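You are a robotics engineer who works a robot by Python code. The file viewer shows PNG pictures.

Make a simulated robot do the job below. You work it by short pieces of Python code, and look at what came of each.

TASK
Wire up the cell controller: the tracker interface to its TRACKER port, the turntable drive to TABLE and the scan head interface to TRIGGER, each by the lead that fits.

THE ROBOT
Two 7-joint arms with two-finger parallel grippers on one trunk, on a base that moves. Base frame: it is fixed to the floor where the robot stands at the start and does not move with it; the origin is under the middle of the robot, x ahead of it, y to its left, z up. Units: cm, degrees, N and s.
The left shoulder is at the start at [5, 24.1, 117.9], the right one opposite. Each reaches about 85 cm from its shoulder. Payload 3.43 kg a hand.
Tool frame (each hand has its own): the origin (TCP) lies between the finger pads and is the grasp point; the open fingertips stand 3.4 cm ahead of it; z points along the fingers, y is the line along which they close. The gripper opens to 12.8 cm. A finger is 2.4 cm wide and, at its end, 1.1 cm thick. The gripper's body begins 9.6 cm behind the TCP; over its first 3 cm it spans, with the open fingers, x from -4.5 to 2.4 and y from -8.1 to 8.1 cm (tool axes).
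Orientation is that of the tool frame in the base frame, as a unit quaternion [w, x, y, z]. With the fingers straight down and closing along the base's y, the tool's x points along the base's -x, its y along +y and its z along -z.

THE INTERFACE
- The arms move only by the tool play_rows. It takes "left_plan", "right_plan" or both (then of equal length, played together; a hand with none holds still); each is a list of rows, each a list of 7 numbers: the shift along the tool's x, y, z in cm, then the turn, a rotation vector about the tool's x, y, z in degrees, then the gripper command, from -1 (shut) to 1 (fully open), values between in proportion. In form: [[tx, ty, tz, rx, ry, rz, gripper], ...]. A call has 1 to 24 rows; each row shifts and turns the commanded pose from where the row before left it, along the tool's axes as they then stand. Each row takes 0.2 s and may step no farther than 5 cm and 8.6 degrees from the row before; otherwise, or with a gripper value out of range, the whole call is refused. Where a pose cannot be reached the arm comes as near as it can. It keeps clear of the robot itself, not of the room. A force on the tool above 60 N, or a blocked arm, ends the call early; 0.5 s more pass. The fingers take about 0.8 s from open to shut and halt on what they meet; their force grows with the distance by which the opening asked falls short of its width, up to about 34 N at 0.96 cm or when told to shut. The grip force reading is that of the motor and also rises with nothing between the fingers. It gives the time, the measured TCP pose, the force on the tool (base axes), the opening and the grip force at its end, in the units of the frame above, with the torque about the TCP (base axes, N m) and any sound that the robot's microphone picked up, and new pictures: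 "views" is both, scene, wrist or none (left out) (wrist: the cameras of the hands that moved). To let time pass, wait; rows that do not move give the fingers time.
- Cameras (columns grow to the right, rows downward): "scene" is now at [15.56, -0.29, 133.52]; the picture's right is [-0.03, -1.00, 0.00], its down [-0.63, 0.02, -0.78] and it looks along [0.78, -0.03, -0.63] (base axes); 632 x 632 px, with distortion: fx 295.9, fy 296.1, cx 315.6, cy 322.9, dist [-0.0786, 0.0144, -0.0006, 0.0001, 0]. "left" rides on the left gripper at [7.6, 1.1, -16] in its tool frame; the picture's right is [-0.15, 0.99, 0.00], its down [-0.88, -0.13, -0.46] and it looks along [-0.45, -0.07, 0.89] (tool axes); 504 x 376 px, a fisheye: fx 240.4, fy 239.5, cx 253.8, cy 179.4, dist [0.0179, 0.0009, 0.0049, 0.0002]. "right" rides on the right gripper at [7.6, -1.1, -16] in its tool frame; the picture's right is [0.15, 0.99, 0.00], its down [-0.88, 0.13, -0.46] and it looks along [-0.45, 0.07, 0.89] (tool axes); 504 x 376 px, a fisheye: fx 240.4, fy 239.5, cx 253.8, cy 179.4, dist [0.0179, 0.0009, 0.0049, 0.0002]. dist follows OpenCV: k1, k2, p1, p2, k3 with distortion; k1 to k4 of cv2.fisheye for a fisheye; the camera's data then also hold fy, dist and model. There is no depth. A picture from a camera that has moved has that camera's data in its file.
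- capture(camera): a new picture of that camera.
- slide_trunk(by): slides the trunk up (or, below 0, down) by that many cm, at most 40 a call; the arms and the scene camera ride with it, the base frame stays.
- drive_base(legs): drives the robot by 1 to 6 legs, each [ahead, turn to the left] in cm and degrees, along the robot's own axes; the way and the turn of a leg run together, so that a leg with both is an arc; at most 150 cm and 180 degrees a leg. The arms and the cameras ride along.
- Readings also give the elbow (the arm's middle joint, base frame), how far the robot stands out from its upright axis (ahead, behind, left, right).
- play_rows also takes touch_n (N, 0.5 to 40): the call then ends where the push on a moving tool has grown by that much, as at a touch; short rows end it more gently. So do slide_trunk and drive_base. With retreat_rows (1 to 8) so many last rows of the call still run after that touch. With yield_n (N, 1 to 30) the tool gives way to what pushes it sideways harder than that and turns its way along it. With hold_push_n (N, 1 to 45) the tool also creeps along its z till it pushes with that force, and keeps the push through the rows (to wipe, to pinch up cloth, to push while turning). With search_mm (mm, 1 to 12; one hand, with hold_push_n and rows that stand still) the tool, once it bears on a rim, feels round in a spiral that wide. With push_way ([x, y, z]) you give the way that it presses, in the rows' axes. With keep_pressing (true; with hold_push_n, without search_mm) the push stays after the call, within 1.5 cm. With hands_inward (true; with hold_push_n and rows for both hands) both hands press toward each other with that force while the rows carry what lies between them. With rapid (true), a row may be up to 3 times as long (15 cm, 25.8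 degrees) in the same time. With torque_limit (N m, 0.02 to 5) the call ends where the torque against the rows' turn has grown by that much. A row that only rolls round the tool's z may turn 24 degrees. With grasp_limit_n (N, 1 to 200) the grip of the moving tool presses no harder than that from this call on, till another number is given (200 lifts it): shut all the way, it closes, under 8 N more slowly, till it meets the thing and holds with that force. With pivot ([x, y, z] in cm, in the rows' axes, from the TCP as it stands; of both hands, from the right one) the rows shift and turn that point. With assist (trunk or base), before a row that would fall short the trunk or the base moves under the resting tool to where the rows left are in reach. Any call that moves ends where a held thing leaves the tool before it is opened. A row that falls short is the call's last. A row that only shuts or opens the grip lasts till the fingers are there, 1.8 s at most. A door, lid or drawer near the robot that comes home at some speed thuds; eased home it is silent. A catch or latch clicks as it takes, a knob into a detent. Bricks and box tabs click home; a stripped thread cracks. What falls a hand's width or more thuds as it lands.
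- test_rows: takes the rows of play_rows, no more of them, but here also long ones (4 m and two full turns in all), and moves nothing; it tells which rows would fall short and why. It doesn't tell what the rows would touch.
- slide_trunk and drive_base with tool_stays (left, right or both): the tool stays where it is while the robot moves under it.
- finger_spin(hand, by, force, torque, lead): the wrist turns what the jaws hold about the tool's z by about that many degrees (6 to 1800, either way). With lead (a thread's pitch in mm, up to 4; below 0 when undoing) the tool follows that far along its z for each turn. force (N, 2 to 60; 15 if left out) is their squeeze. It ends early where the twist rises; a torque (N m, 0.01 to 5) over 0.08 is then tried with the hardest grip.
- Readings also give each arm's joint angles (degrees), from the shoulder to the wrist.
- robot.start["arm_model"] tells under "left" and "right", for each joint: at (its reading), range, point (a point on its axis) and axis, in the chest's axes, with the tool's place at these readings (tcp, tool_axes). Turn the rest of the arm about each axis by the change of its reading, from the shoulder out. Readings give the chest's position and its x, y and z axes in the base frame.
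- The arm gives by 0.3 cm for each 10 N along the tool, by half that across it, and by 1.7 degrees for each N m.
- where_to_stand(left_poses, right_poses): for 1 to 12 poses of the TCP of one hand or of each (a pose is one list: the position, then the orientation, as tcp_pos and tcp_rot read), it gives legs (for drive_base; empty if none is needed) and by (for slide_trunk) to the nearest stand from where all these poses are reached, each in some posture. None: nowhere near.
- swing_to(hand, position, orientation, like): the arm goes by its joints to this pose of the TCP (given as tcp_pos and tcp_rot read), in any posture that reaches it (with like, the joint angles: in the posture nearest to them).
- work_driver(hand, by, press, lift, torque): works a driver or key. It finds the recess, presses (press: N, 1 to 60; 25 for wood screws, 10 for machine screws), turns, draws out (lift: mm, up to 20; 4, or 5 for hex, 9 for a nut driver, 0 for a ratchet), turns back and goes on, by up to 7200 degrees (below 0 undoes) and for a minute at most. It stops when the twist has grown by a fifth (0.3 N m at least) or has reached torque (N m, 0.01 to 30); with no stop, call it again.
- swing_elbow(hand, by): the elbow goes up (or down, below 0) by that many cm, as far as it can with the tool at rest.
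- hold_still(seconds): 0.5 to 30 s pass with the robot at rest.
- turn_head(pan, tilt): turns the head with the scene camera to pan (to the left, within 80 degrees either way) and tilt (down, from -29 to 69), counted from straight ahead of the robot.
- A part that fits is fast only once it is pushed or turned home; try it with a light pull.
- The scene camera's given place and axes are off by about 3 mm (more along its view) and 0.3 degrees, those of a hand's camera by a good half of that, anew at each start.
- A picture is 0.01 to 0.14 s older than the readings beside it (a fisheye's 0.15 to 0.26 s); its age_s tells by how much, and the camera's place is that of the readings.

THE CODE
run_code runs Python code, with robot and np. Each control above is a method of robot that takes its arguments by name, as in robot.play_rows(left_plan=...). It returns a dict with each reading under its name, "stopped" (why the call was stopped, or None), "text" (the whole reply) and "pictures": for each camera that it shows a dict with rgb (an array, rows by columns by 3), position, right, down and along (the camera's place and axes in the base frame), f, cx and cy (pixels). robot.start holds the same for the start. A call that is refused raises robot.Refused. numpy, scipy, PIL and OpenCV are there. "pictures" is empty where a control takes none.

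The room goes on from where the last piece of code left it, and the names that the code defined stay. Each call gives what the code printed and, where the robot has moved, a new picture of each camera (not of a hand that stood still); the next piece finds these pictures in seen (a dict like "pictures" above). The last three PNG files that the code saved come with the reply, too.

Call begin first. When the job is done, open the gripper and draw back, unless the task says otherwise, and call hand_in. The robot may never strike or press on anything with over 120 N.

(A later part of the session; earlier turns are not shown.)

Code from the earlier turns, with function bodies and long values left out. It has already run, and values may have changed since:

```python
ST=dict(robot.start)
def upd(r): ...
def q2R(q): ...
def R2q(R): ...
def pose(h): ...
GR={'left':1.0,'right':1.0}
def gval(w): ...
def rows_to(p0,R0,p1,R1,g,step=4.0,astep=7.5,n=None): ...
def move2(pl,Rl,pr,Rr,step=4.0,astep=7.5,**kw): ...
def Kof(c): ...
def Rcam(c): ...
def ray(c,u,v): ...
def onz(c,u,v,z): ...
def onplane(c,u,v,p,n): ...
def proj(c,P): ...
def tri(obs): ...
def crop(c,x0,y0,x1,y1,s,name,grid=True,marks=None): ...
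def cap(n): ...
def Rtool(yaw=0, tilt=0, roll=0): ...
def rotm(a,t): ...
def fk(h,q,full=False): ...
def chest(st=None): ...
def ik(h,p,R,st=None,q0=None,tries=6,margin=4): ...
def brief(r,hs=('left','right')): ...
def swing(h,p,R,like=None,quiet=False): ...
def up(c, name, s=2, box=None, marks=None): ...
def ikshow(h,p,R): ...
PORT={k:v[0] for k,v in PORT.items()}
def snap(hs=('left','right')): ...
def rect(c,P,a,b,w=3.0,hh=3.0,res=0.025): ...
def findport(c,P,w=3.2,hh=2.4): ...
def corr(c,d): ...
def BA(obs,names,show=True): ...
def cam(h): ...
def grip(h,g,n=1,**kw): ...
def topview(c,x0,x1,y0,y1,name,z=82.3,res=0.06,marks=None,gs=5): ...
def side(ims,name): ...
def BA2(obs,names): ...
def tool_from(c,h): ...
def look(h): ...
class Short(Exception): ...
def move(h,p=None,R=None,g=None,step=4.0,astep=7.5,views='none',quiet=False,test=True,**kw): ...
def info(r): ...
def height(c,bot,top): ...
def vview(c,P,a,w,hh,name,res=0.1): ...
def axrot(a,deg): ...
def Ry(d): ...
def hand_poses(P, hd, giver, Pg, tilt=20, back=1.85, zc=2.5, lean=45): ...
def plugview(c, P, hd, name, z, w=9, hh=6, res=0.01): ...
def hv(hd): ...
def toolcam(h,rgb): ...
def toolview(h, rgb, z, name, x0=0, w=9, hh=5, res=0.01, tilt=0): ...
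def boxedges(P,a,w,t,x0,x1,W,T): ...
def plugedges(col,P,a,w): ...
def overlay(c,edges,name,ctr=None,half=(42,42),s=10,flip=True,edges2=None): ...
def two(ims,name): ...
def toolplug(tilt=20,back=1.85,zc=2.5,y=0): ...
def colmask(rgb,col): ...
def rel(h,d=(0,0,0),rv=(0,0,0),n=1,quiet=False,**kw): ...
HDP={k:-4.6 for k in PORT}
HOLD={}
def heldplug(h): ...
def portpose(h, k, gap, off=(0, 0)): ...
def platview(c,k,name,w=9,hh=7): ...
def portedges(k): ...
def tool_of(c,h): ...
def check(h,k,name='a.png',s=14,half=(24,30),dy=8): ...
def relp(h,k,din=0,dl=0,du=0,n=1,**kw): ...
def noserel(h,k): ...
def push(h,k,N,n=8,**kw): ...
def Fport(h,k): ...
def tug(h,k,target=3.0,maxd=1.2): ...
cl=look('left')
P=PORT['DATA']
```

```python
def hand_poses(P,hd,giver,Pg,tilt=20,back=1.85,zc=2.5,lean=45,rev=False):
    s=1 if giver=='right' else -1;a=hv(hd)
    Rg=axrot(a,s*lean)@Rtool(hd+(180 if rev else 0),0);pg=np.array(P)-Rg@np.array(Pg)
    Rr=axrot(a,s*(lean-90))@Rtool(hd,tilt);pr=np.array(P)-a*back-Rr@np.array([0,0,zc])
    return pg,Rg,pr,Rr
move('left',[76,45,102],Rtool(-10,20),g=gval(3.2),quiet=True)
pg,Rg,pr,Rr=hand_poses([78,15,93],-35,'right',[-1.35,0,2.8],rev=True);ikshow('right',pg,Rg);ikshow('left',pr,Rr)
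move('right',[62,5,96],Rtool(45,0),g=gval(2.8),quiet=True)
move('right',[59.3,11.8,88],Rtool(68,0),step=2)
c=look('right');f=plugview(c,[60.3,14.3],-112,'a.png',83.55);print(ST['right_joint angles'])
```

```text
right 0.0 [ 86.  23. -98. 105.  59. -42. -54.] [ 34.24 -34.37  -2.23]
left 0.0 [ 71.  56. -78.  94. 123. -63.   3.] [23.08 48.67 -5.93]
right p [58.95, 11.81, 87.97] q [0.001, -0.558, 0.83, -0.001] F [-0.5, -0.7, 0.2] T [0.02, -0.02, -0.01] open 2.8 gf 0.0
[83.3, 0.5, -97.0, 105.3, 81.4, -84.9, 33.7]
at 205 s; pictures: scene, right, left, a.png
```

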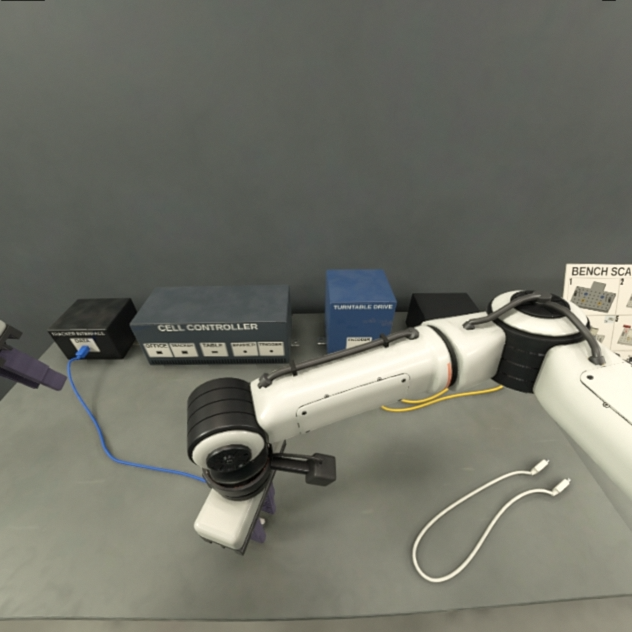

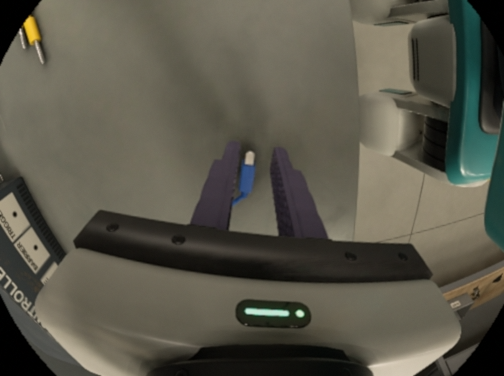

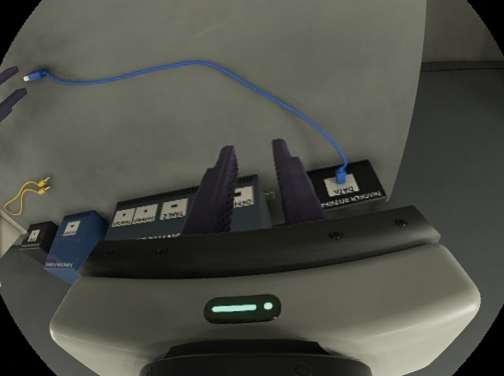

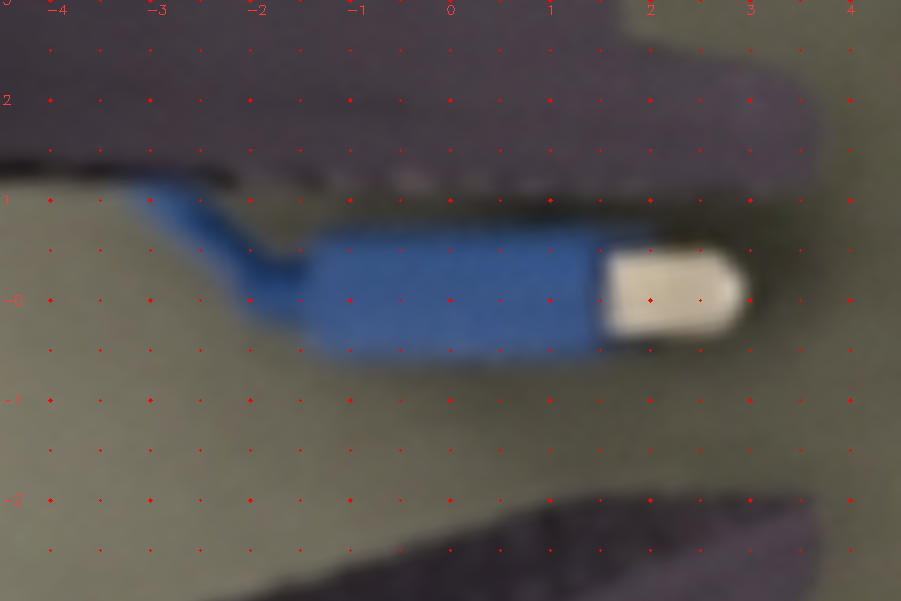

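```python
Pf=f(597,294);hd=-111.5;R=Rtool(hd+180,0)
t=Pf+hv(hd)*1.38;t[2]=86.3
move('right',t,R,step=1,touch_n=3);t[2]=85.58
move('right',t,R,step=0.3,touch_n=3)
c=look('right');toolview('right',c['rgb'],pose('right')[0][2]-83.53,'a.png')
```

```text
right p [59.59, 11.65, 86.35] q [0.002, -0.561, 0.828, 0.0] F [-0.1, 1.0, 0.2] T [0.04, -0.03, -0.03] open 2.8 gf 0.0
right p [59.19, 11.61, 85.58] q [-0.001, -0.565, 0.825, 0.002] F [0.2, 1.2, -0.3] T [0.01, -0.01, -0.03] open 2.8 gf 0.0
at 207 s; pictures: scene, right, a.png
```

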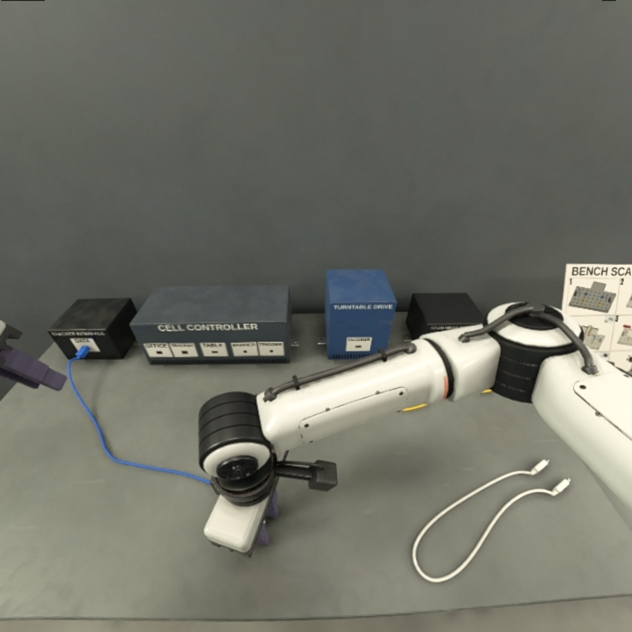

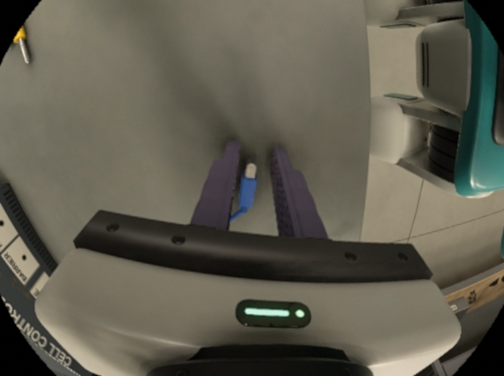

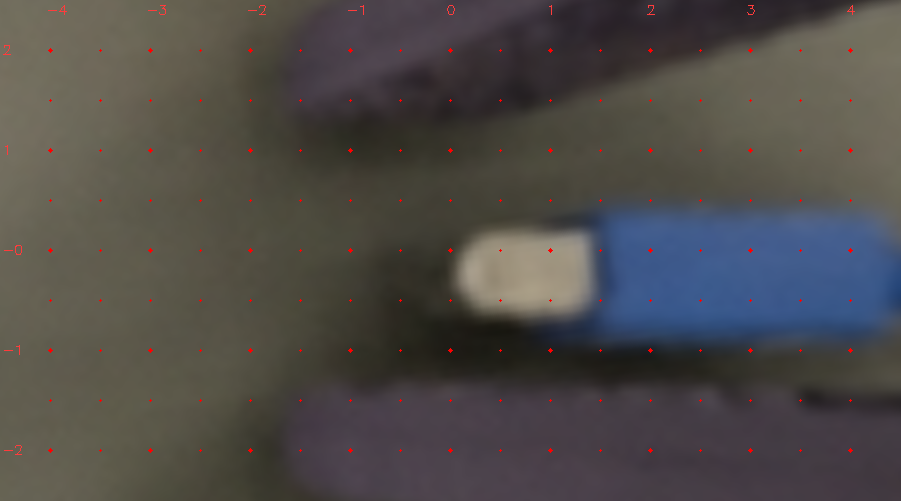

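```python
rel('right',[-0.16,-0.24,0]);zg=pose('right')[0][2]
r=grip('right',-1,grasp_limit_n=25)
if 0.6<r['right_opening']<0.95:
    p,R=pose('right');move('right',p+[1,1,4],R,step=1.5)
    Pg=[-1.36,0,zg-82.76]
    move('right',[72,12,93],Rtool(115,0),step=2,astep=5)
    pg,Rg,pr,Rr=hand_poses([79,17,93],-35,'right',Pg,rev=True,back=1.85,zc=2.45)
    move('right',pg,Rg,step=2,astep=5)
    move('left',pr-Rr[:,2]*7,Rr,g=gval(3.2))
    cr=look('right');cl=cam('left')
    p,R=pose('right');P=p+R@Pg;E=plugedges('blue',P,R[:,0],R[:,2])
    two([overlay(cl,E,None,s=8),overlay(cr,E,None,s=8)],'a.png')
```

```text
right p [59.43, 11.6, 85.58] q [-0.001, -0.565, 0.825, 0.002] F [0.3, -0.6, 0.1] T [-0.03, 0.02, 0.01] open 2.8 gf 0.1
right p [59.43, 11.6, 85.59] q [-0.001, -0.565, 0.825, 0.002] F [0.1, 0.4, 0.1] T [0.01, -0.01, -0.01] open 0.71 gf 24.9
right p [60.3, 12.37, 89.64] q [-0.001, -0.565, 0.825, 0.004] F [-0.4, 0.1, -0.1] T [0.03, 0.01, -0.01] open 0.0 gf 27.2
right p [60.29, 12.36, 89.63] q [-0.001, -0.565, 0.825, 0.005] F [0.5, 0.6, 0.0] T [0.02, 0.0, 0.01] open 0.0 gf 26.2
STOPPED: stopped in row 2 (right hand): the held thing left the tool; the commanded pose is now the measured one
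right p [79.16, 14.59, 94.97] q [-0.366, 0.881, -0.278, 0.115] F [-1.1, 0.8, -0.2] T [-0.04, 0.03, -0.02] open 0.0 gf 26.4
left p [78.54, 25.08, 99.33] q [0.039, 0.211, 0.888, -0.408] F [0.0, 0.7, 0.3] T [0.02, -0.01, 0.02] open 3.17 gf 0.0
at 218 s; pictures: scene, right, left, a.png
```

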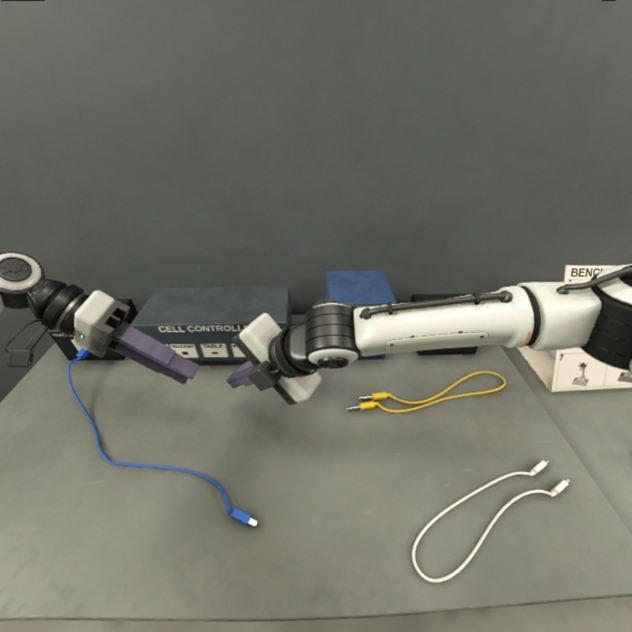

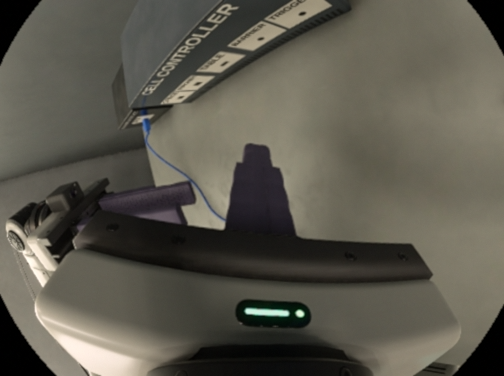

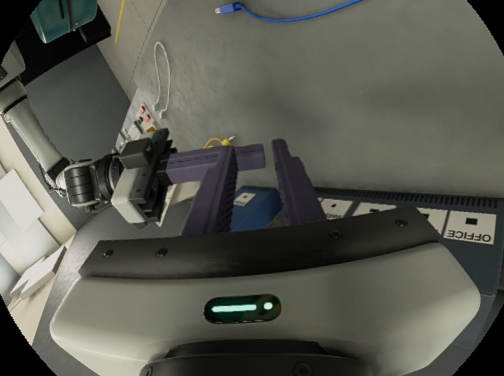

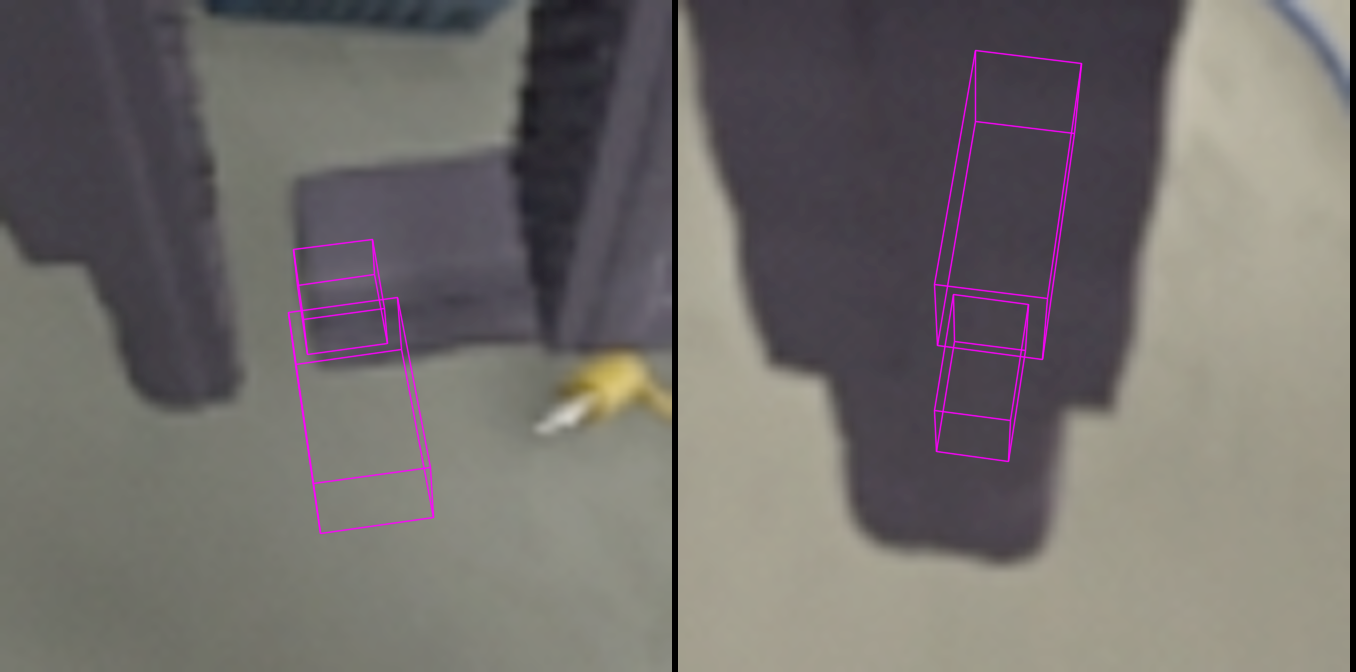

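```python
move('left',[76,42,102],Rtool(-10,20),quiet=True)
S=cap('scene');pb=onz(S,241,517,83.3);pt=onz(S,255,524,83.2);print(pb,pt);hd=np.degrees(np.arctan2(*(pt-pb)[1::-1]));print(hd)
move('right',[70,12,96],Rtool(100,0),g=gval(3.0),quiet=True)
move('right',[pb[0]-0.8,pb[1]-1.7,88],Rtool(hd+180,0),step=2)
c=look('right');f=plugview(c,pb,hd,'a.png',83.55)
```

```text
[60.47 15.28 83.3 ] [59.35 13.13 83.2 ]
-117.63441992917636
right p [59.51, 13.55, 87.9] q [0.004, -0.517, 0.856, 0.0] F [0.2, -0.7, 0.5] T [-0.01, -0.01, -0.04] open 2.99 gf 0.0
at 224 s; pictures: scene, right, left, a.png
```

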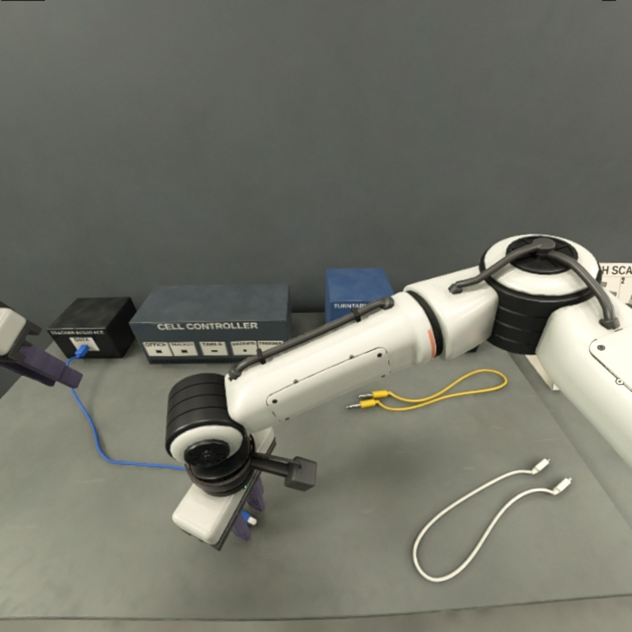

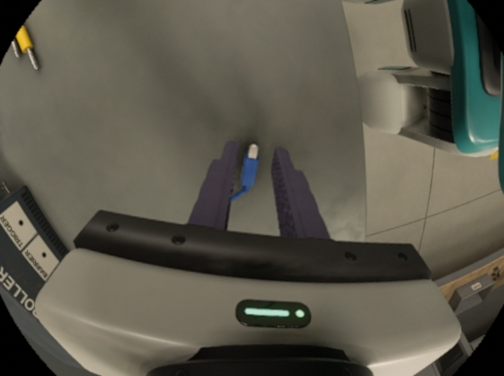

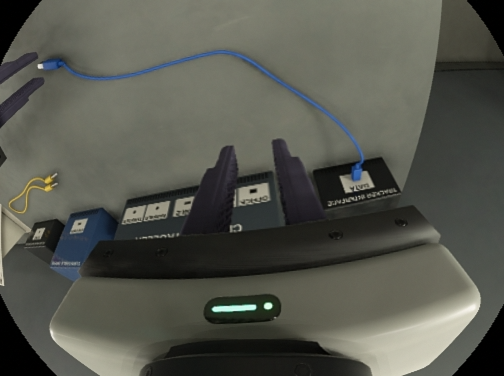

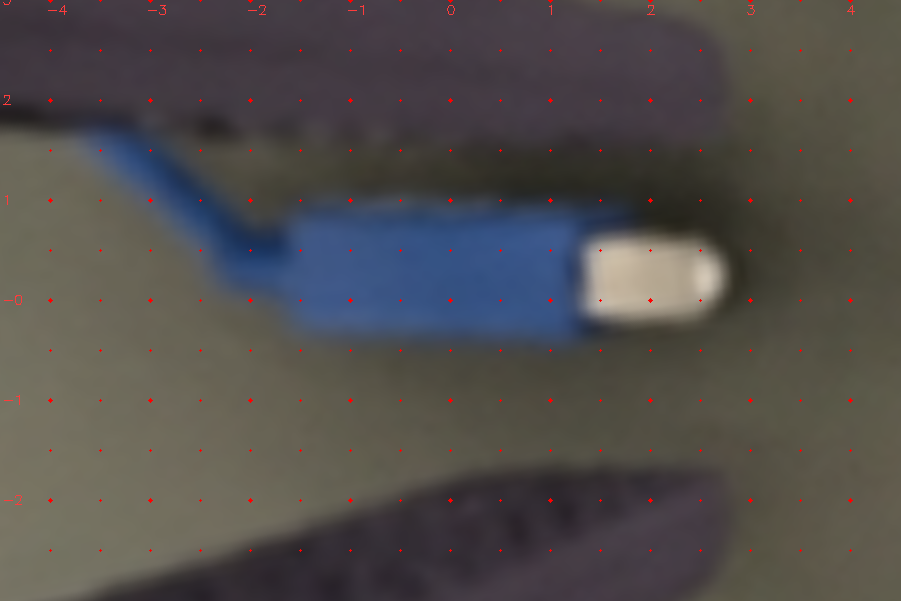

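```python
Pf=f(575,279);hd=-119;R=Rtool(hd+180,0)
t=Pf+hv(hd)*0.3;t[2]=86.3
move('right',t,R,step=1,touch_n=3);t[2]=85.55
move('right',t,R,step=0.3,touch_n=3)
c=look('right');toolview('right',c['rgb'],pose('right')[0][2]-83.53,'a.png')
```

```text
right p [60.05, 13.77, 86.32] q [0.001, -0.508, 0.861, -0.001] F [0.6, 0.4, -0.4] T [0.0, -0.03, -0.02] open 2.99 gf 0.2
right p [59.98, 13.92, 85.55] q [0.001, -0.508, 0.861, -0.001] F [0.1, 0.4, 0.0] T [-0.02, -0.02, -0.01] open 2.99 gf 0.0
at 227 s; pictures: scene, right, a.png
```

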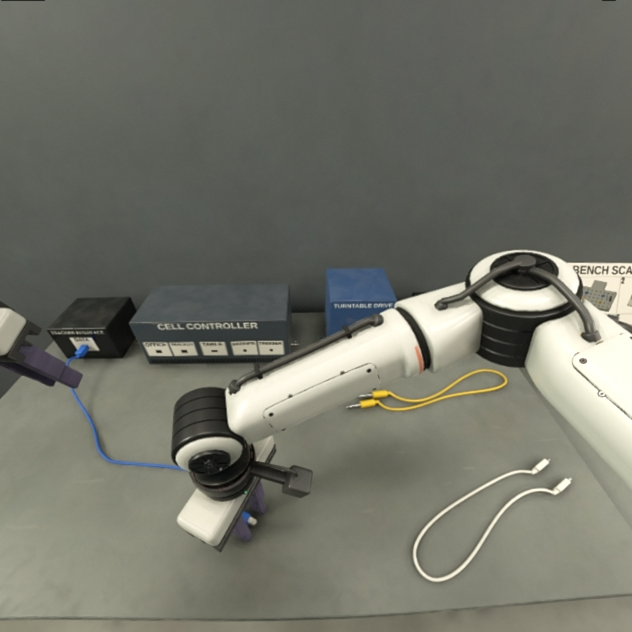

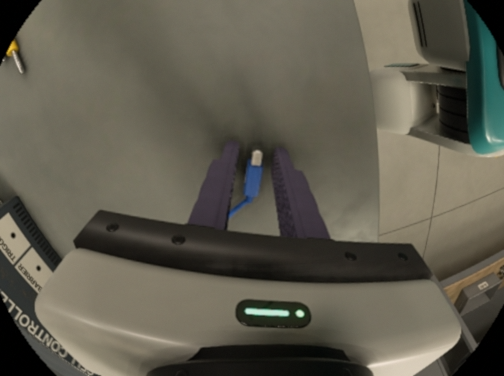

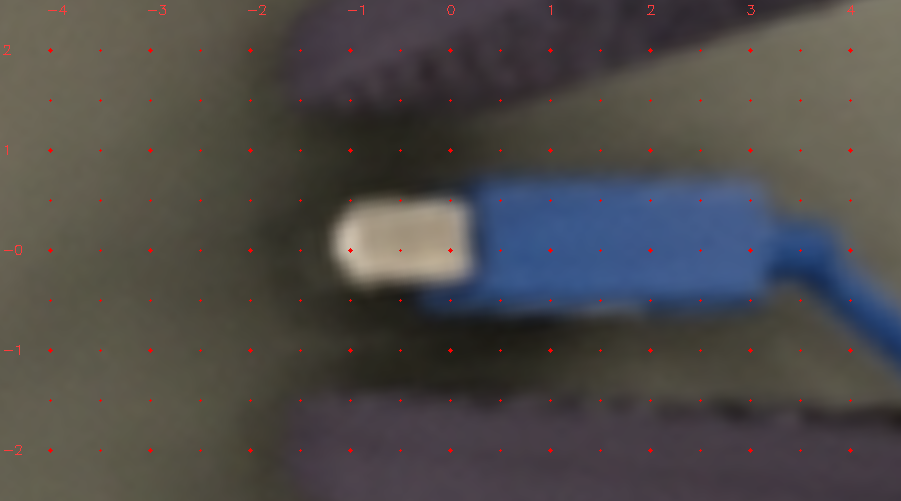

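```python
_move=move
def move(*a,**k):
    r=_move(*a,**k)
    if r['stopped'] and 'left the tool' in r['stopped']: raise Short('lost it')
    return r
zg=pose('right')[0][2]
r=grip('right',-1,grasp_limit_n=25)
p,R=pose('right');r=move('right',p+[0.3,0.3,1.5],R,step=0.5)
c=look('right');toolview('right',c['rgb'],zg-83.53,'a.png');print(ST['right_opening'])
```

```text
right p [59.98, 13.91, 85.54] q [0.0, -0.509, 0.861, -0.001] F [0.5, 0.3, -0.4] T [0.03, 0.0, 0.06] open 1.2 gf 17.7
right p [60.28, 14.11, 87.11] q [-0.001, -0.509, 0.861, -0.001] F [0.5, 0.1, 0.8] T [0.02, 0.03, 0.0] open 1.2 gf 18.0
1.2
at 230 s; pictures: scene, right, a.png
```

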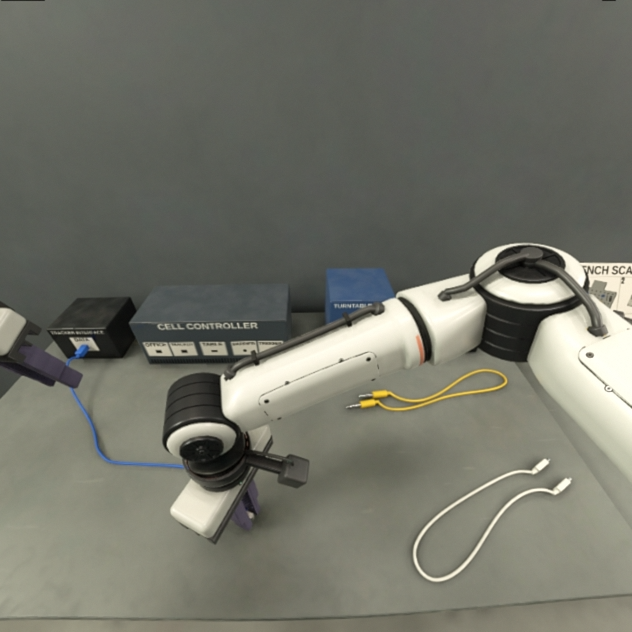

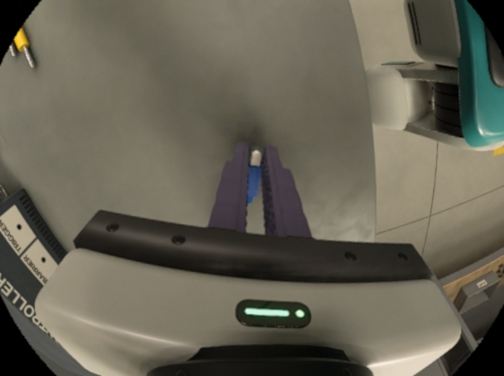

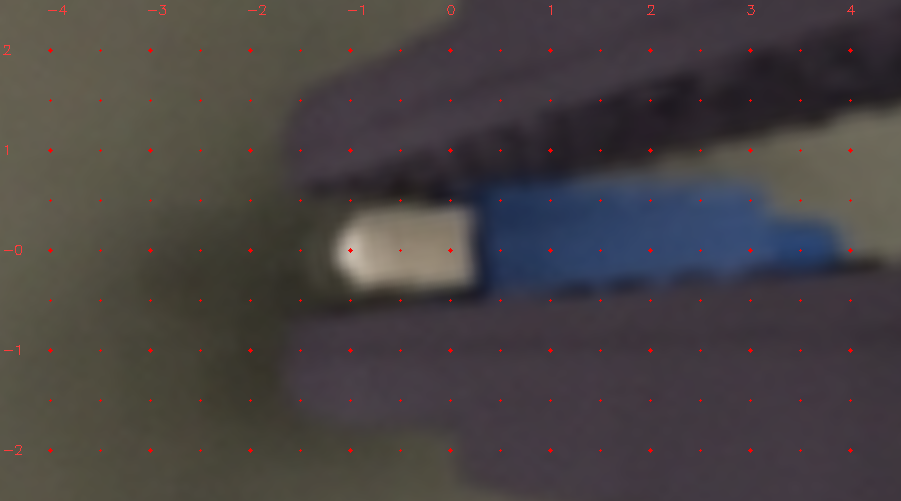

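```python
Pg=[-0.32,0,zg-82.76]
move('right',[64,14,89],Rtool(75,0),step=1.5,astep=5)
move('right',[72,13,91],Rtool(115,0),step=2,astep=5)
pg,Rg,pr,Rr=hand_poses([79,17,92],-40,'right',Pg,rev=True,back=2.65,zc=2.45)
move('right',pg,Rg,step=2,astep=5)
move('left',pr-Rr[:,2]*7,Rr,g=gval(3.2))
cr=look('right');cl=cam('left')
p,R=pose('right');P=p+R@Pg;E=plugedges('blue',P,R[:,0],R[:,2])
two([overlay(cl,E,None,s=8),overlay(cr,E,None,s=8)],'a.png')
```

```text
right p [63.97, 14.05, 89.1] q [-0.002, -0.606, 0.795, 0.001] F [-0.1, -0.3, -0.6] T [0.02, 0.0, 0.02] open 1.2 gf 17.9
right p [71.96, 13.07, 90.97] q [-0.003, 0.845, -0.535, 0.0] F [0.8, -0.4, 0.1] T [-0.01, -0.03, -0.02] open 1.2 gf 17.7
right p [78.04, 15.14, 93.95] q [-0.358, 0.869, -0.316, 0.129] F [0.0, 0.8, -0.4] T [0.0, 0.03, 0.0] open 1.2 gf 18.0
left p [78.64, 25.43, 98.19] q [0.023, 0.249, 0.877, -0.409] F [1.0, -0.6, 0.4] T [0.0, -0.03, 0.01] open 3.17 gf 0.0
at 238 s; pictures: scene, right, left, a.png
```

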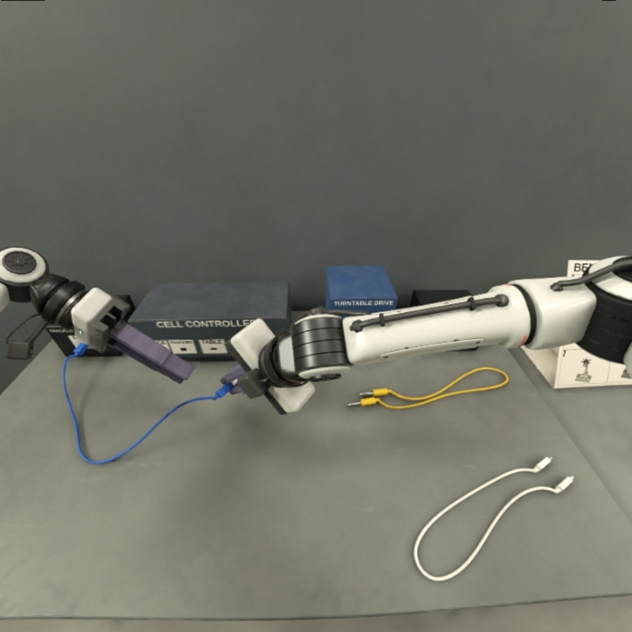

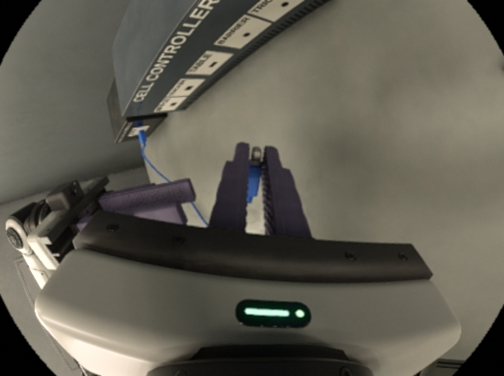

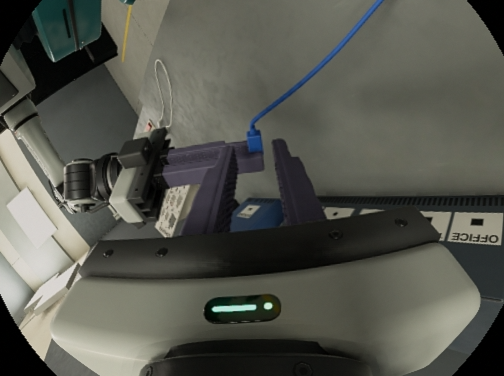

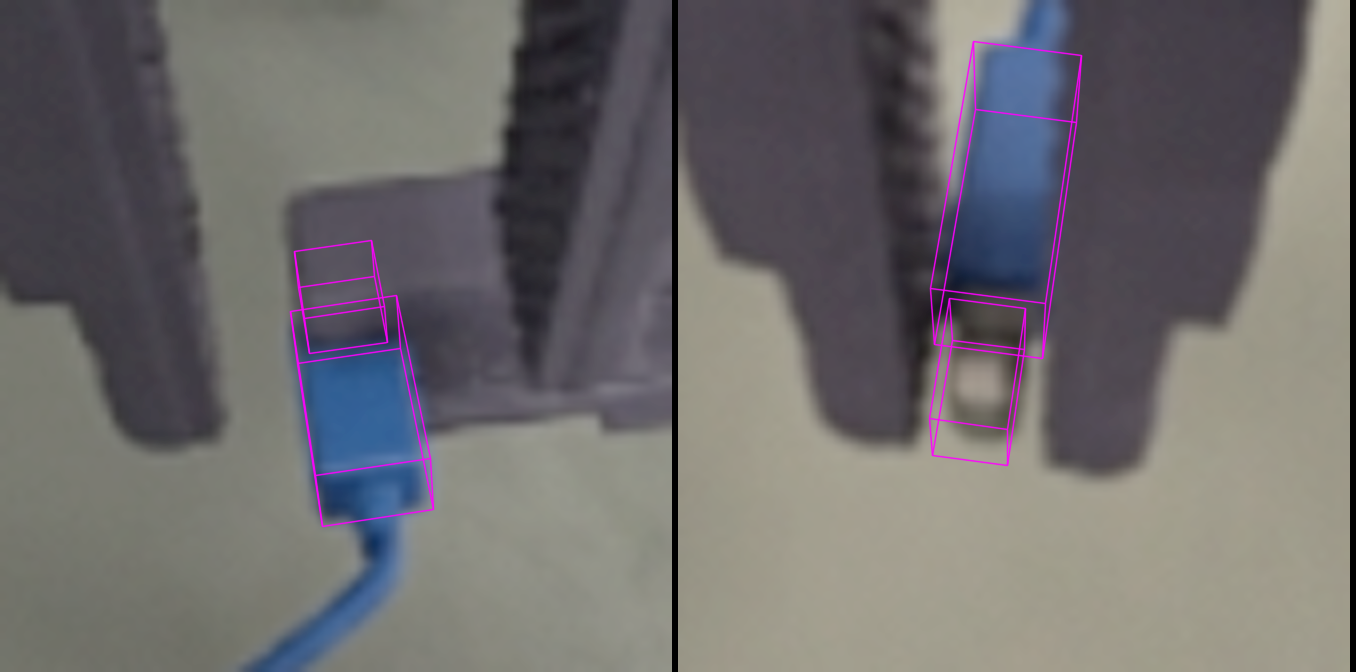

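```python
move('left',pr-Rr[:,2]*2.5,Rr,step=1.2,touch_n=3)
move('left',pr,Rr,step=0.5,touch_n=3)
cr=look('right');cl=cam('left')
p,R=pose('right');P=p+R@Pg;pl,Rl=pose('left');print('plug front in left tool',Rl.T@(P-pl),Rl.T@(R[:,0]),toolplug(back=2.65,zc=2.45)[0])
tc=toolcam('left',cl['rgb'])
two([overlay(tc,plugedges('blue',*toolplug(back=2.65,zc=2.45)),None,ctr=(253,165),s=8),overlay(cr,plugedges('blue',P,R[:,0],R[:,2]),None,s=8)],'a.png')
```

```text
left p [77.95, 22.35, 95.34] q [0.02, 0.247, 0.878, -0.408] F [-0.5, 0.7, 0.1] T [0.05, 0.01, -0.04] open 3.17 gf 0.1
left p [77.26, 20.66, 93.79] q [0.022, 0.25, 0.878, -0.409] F [-0.9, -0.8, 0.0] T [0.0, 0.01, 0.01] open 3.17 gf 0.0
plug front in left tool [-2.74  0.16  3.77] [-0.94  0.    0.34] [-2.49  0.    3.36]
at 243 s; pictures: scene, left, a.png
```

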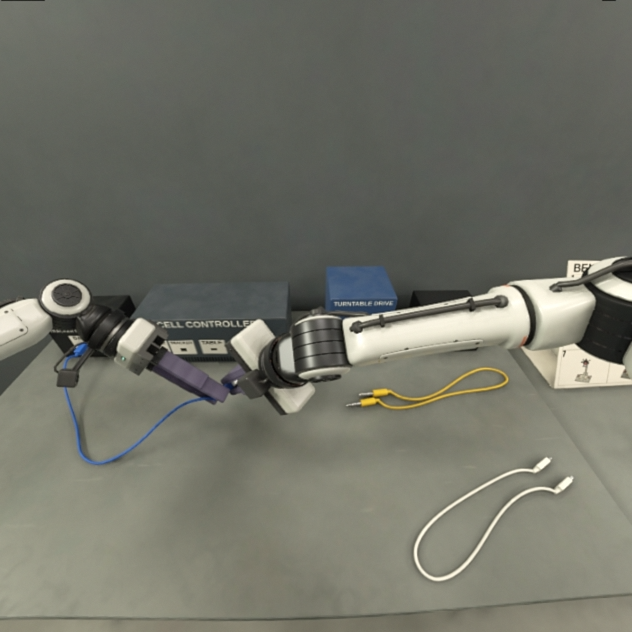

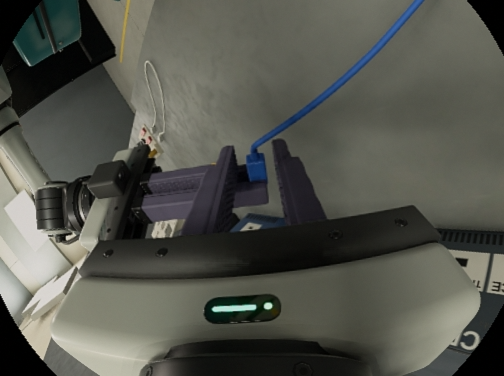

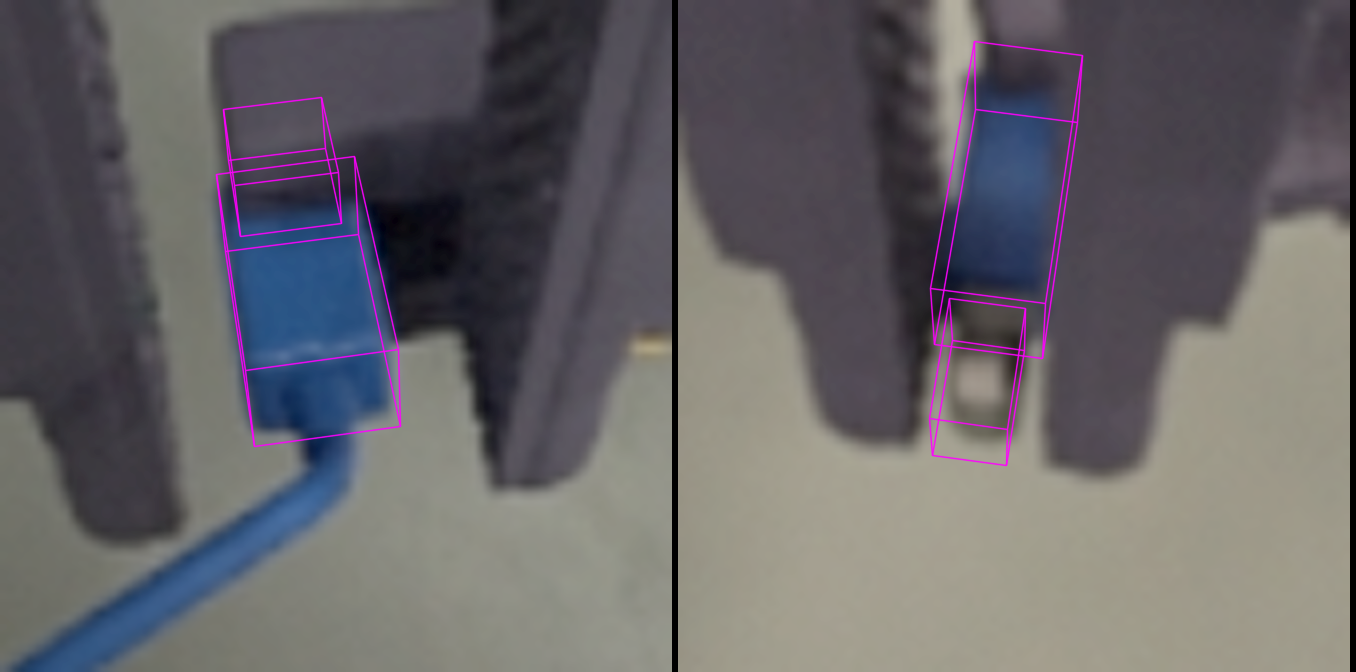

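```python
rel('left',[-0.25,0.05,0.38],n=2,touch_n=3)
r=grip('left',-1,grasp_limit_n=200);brief(r,('right',))
if 1.3<r['left_opening']<1.7:
    grip('right',gval(2.8))
    rel('right',[3.0,0,0],n=3)
    cr=look('right');cl=cam('left');pl,Rl=pose('left')
    P,a,w=toolplug(back=2.65,zc=2.45)
    two([overlay(toolcam('left',cl['rgb']),plugedges('blue',P,a,w),None,ctr=(253,165),s=8),overlay(cr,plugedges('blue',pl+Rl@P,Rl@a,Rl@w),None,s=8)],'a.png')
```

```text
left p [77.39, 20.21, 93.44] q [0.023, 0.25, 0.878, -0.409] F [-0.5, -0.5, 0.3] T [-0.01, -0.01, 0.05] open 3.17 gf 0.0
left p [77.37, 20.19, 93.46] q [0.023, 0.25, 0.878, -0.409] F [-0.2, 1.3, -0.1] T [-0.02, -0.01, -0.01] open 1.49 gf 33.2
right p [78.14, 15.17, 93.82] q [-0.358, 0.869, -0.316, 0.13] F [0.4, -0.1, 0.5] T [0.0, -0.03, 0.02] open 1.2 gf 18.2
right p [78.14, 15.17, 93.83] q [-0.358, 0.869, -0.317, 0.129] F [0.6, -0.2, -0.1] T [-0.01, 0.03, 0.0] open 2.8 gf 0.1
right p [80.23, 13.33, 93.72] q [-0.358, 0.869, -0.317, 0.129] F [-0.3, 0.1, 0.2] T [-0.02, 0.01, 0.0] open 2.8 gf 0.0
at 247 s; pictures: scene, right, left, a.png
```

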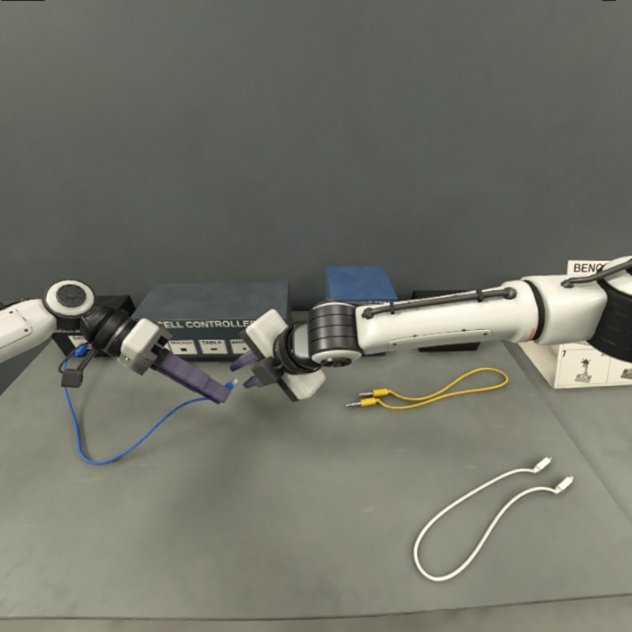

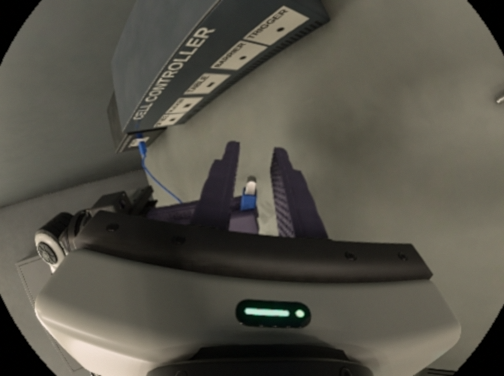

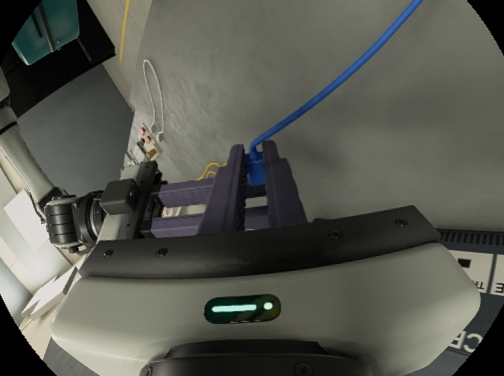

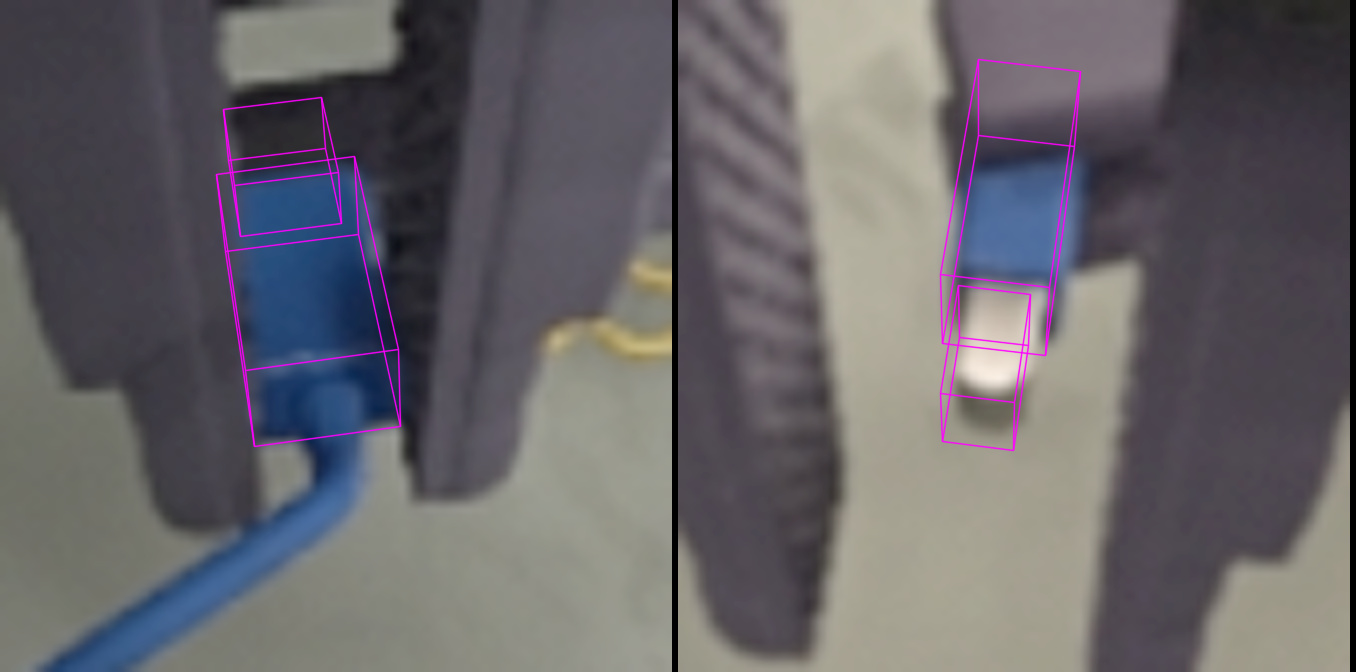

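```python
HOLD['left']=dict(col='blue',tilt=20,back=2.55,zc=2.35,y=-0.08)
rel('right',[0,0,-6],n=3,quiet=True)
move('right',[72,-5,100],Rtool(90,0),quiet=True)
move('right',[72,-14,100],Rtool(10,15),quiet=True)
move('left',[83,28,91],Rtool(-4.6,20),step=2,astep=5)
move('left',*portpose('left','TRACKER',3.0),step=1.5)
c3=check('left','TRACKER','a.png',dy=12)
move('left',*portpose('left','TRACKER',0.8),step=0.6,touch_n=3)
c4=check('left','TRACKER','b.png',dy=12)
```

```text
left p [83.09, 28.12, 91.03] q [0.172, 0.041, 0.984, -0.007] F [-0.5, -0.1, 0.1] T [0.03, -0.01, 0.01] open 1.49 gf 34.0
left p [87.4, 30.96, 88.66] q [0.175, 0.041, 0.984, -0.009] F [0.3, -1.3, -0.4] T [-0.02, 0.02, 0.03] open 1.49 gf 34.3
nose rel port (in,left,up): cam [-2.9  -0.03  0.03] tcp [-3.02  0.02  0.19] F [-0.9, -0.2, -0.2]
left p [89.66, 30.65, 88.38] q [0.175, 0.037, 0.984, -0.008] F [0.4, -0.6, 0.0] T [0.02, 0.04, -0.03] open 1.49 gf 33.8
nose rel port (in,left,up): cam [-0.67 -0.21 -0.05] tcp [-0.71 -0.06 -0.07] F [0.3, 0.0, 0.2]
at 260 s; pictures: scene, right, left, a.png, b.png
```

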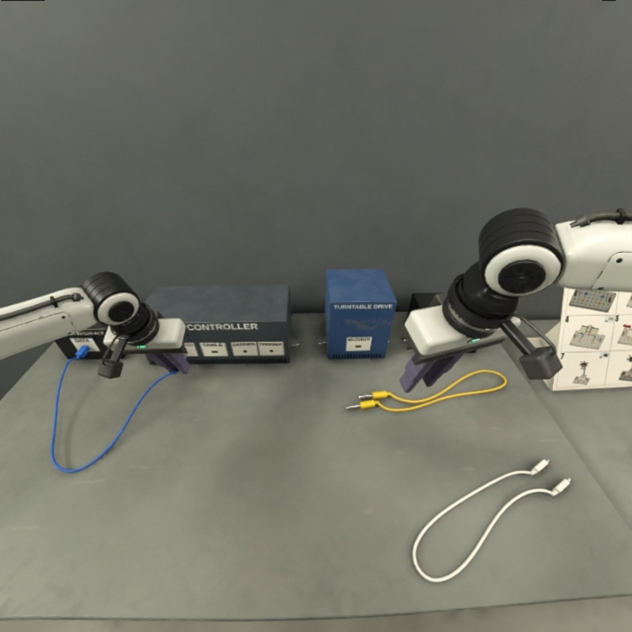

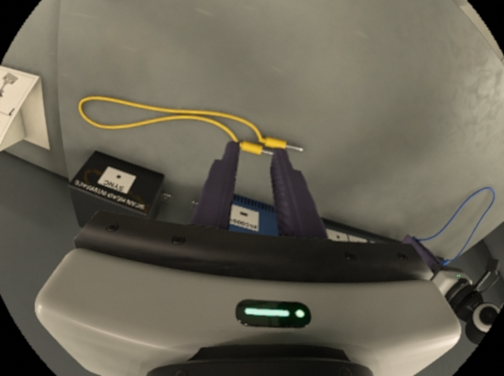

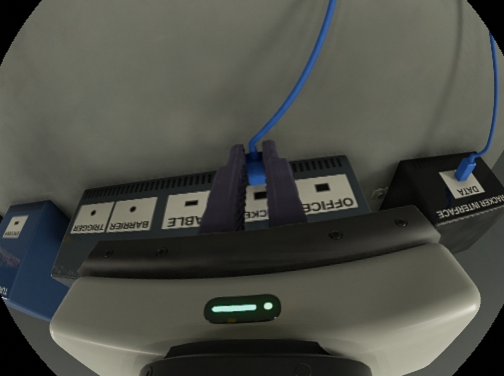

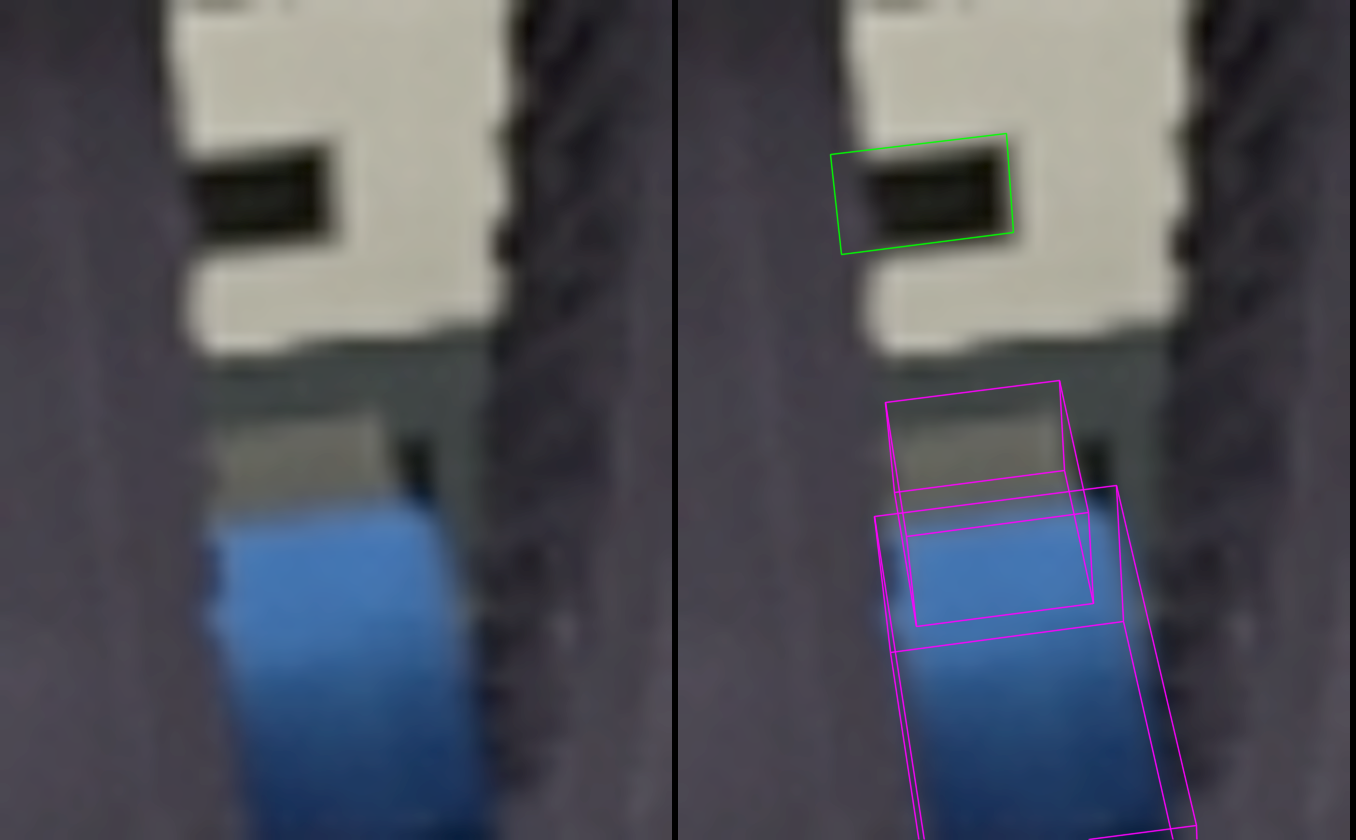

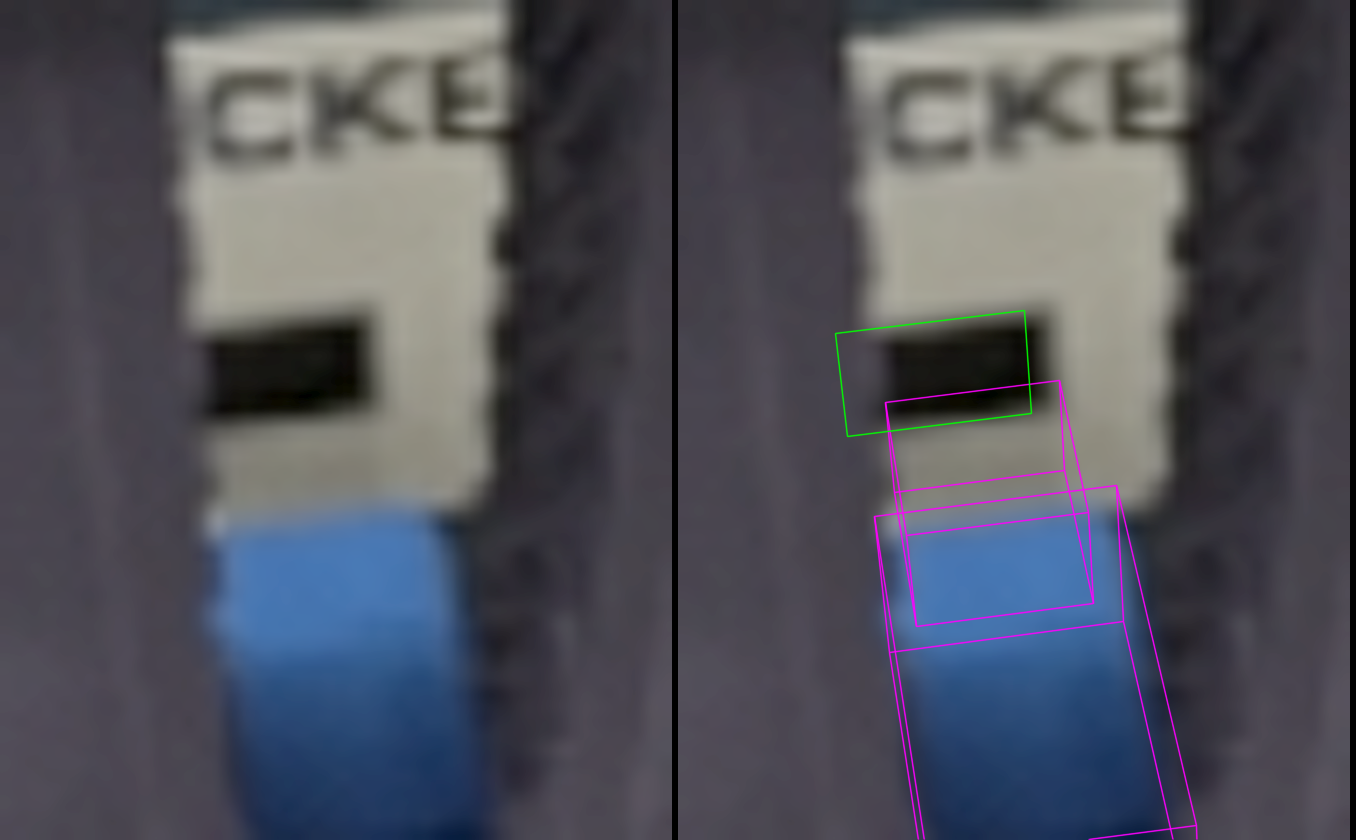

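```python
relp('left','TRACKER',0,0.06,0.17);noserel('left','TRACKER')
relp('left','TRACKER',1.5,n=15,touch_n=4);noserel('left','TRACKER')
c5=check('left','TRACKER',dy=12)
```

```text
left p [89.5, 30.88, 88.6] q [0.176, 0.037, 0.984, -0.007] F [0.2, -0.3, 0.1] T [0.02, -0.03, 0.0] open 1.49 gf 34.1
   nose [-0.87  0.14  0.13] F [ 0.22 -0.28  0.1 ]
left p [90.62, 30.64, 88.59] q [0.177, 0.038, 0.983, -0.009] F [-1.5, -1.4, 1.2] T [-0.07, -0.05, -0.05] open 1.49 gf 34.4
STOPPED: stopped in row 13 (left hand): the force on the tool changed by as much as was asked; the commanded pose now lies on the row's line, as far along as the tool got
   nose [ 0.27 -0.03  0.13] F [-1.38 -1.52  1.2 ]
nose rel port (in,left,up): cam [ 0.32 -0.11  0.14] tcp [ 0.27 -0.02  0.13] F [-2.2, -1.8, 1.7]
at 264 s; pictures: scene, left, a.png
```

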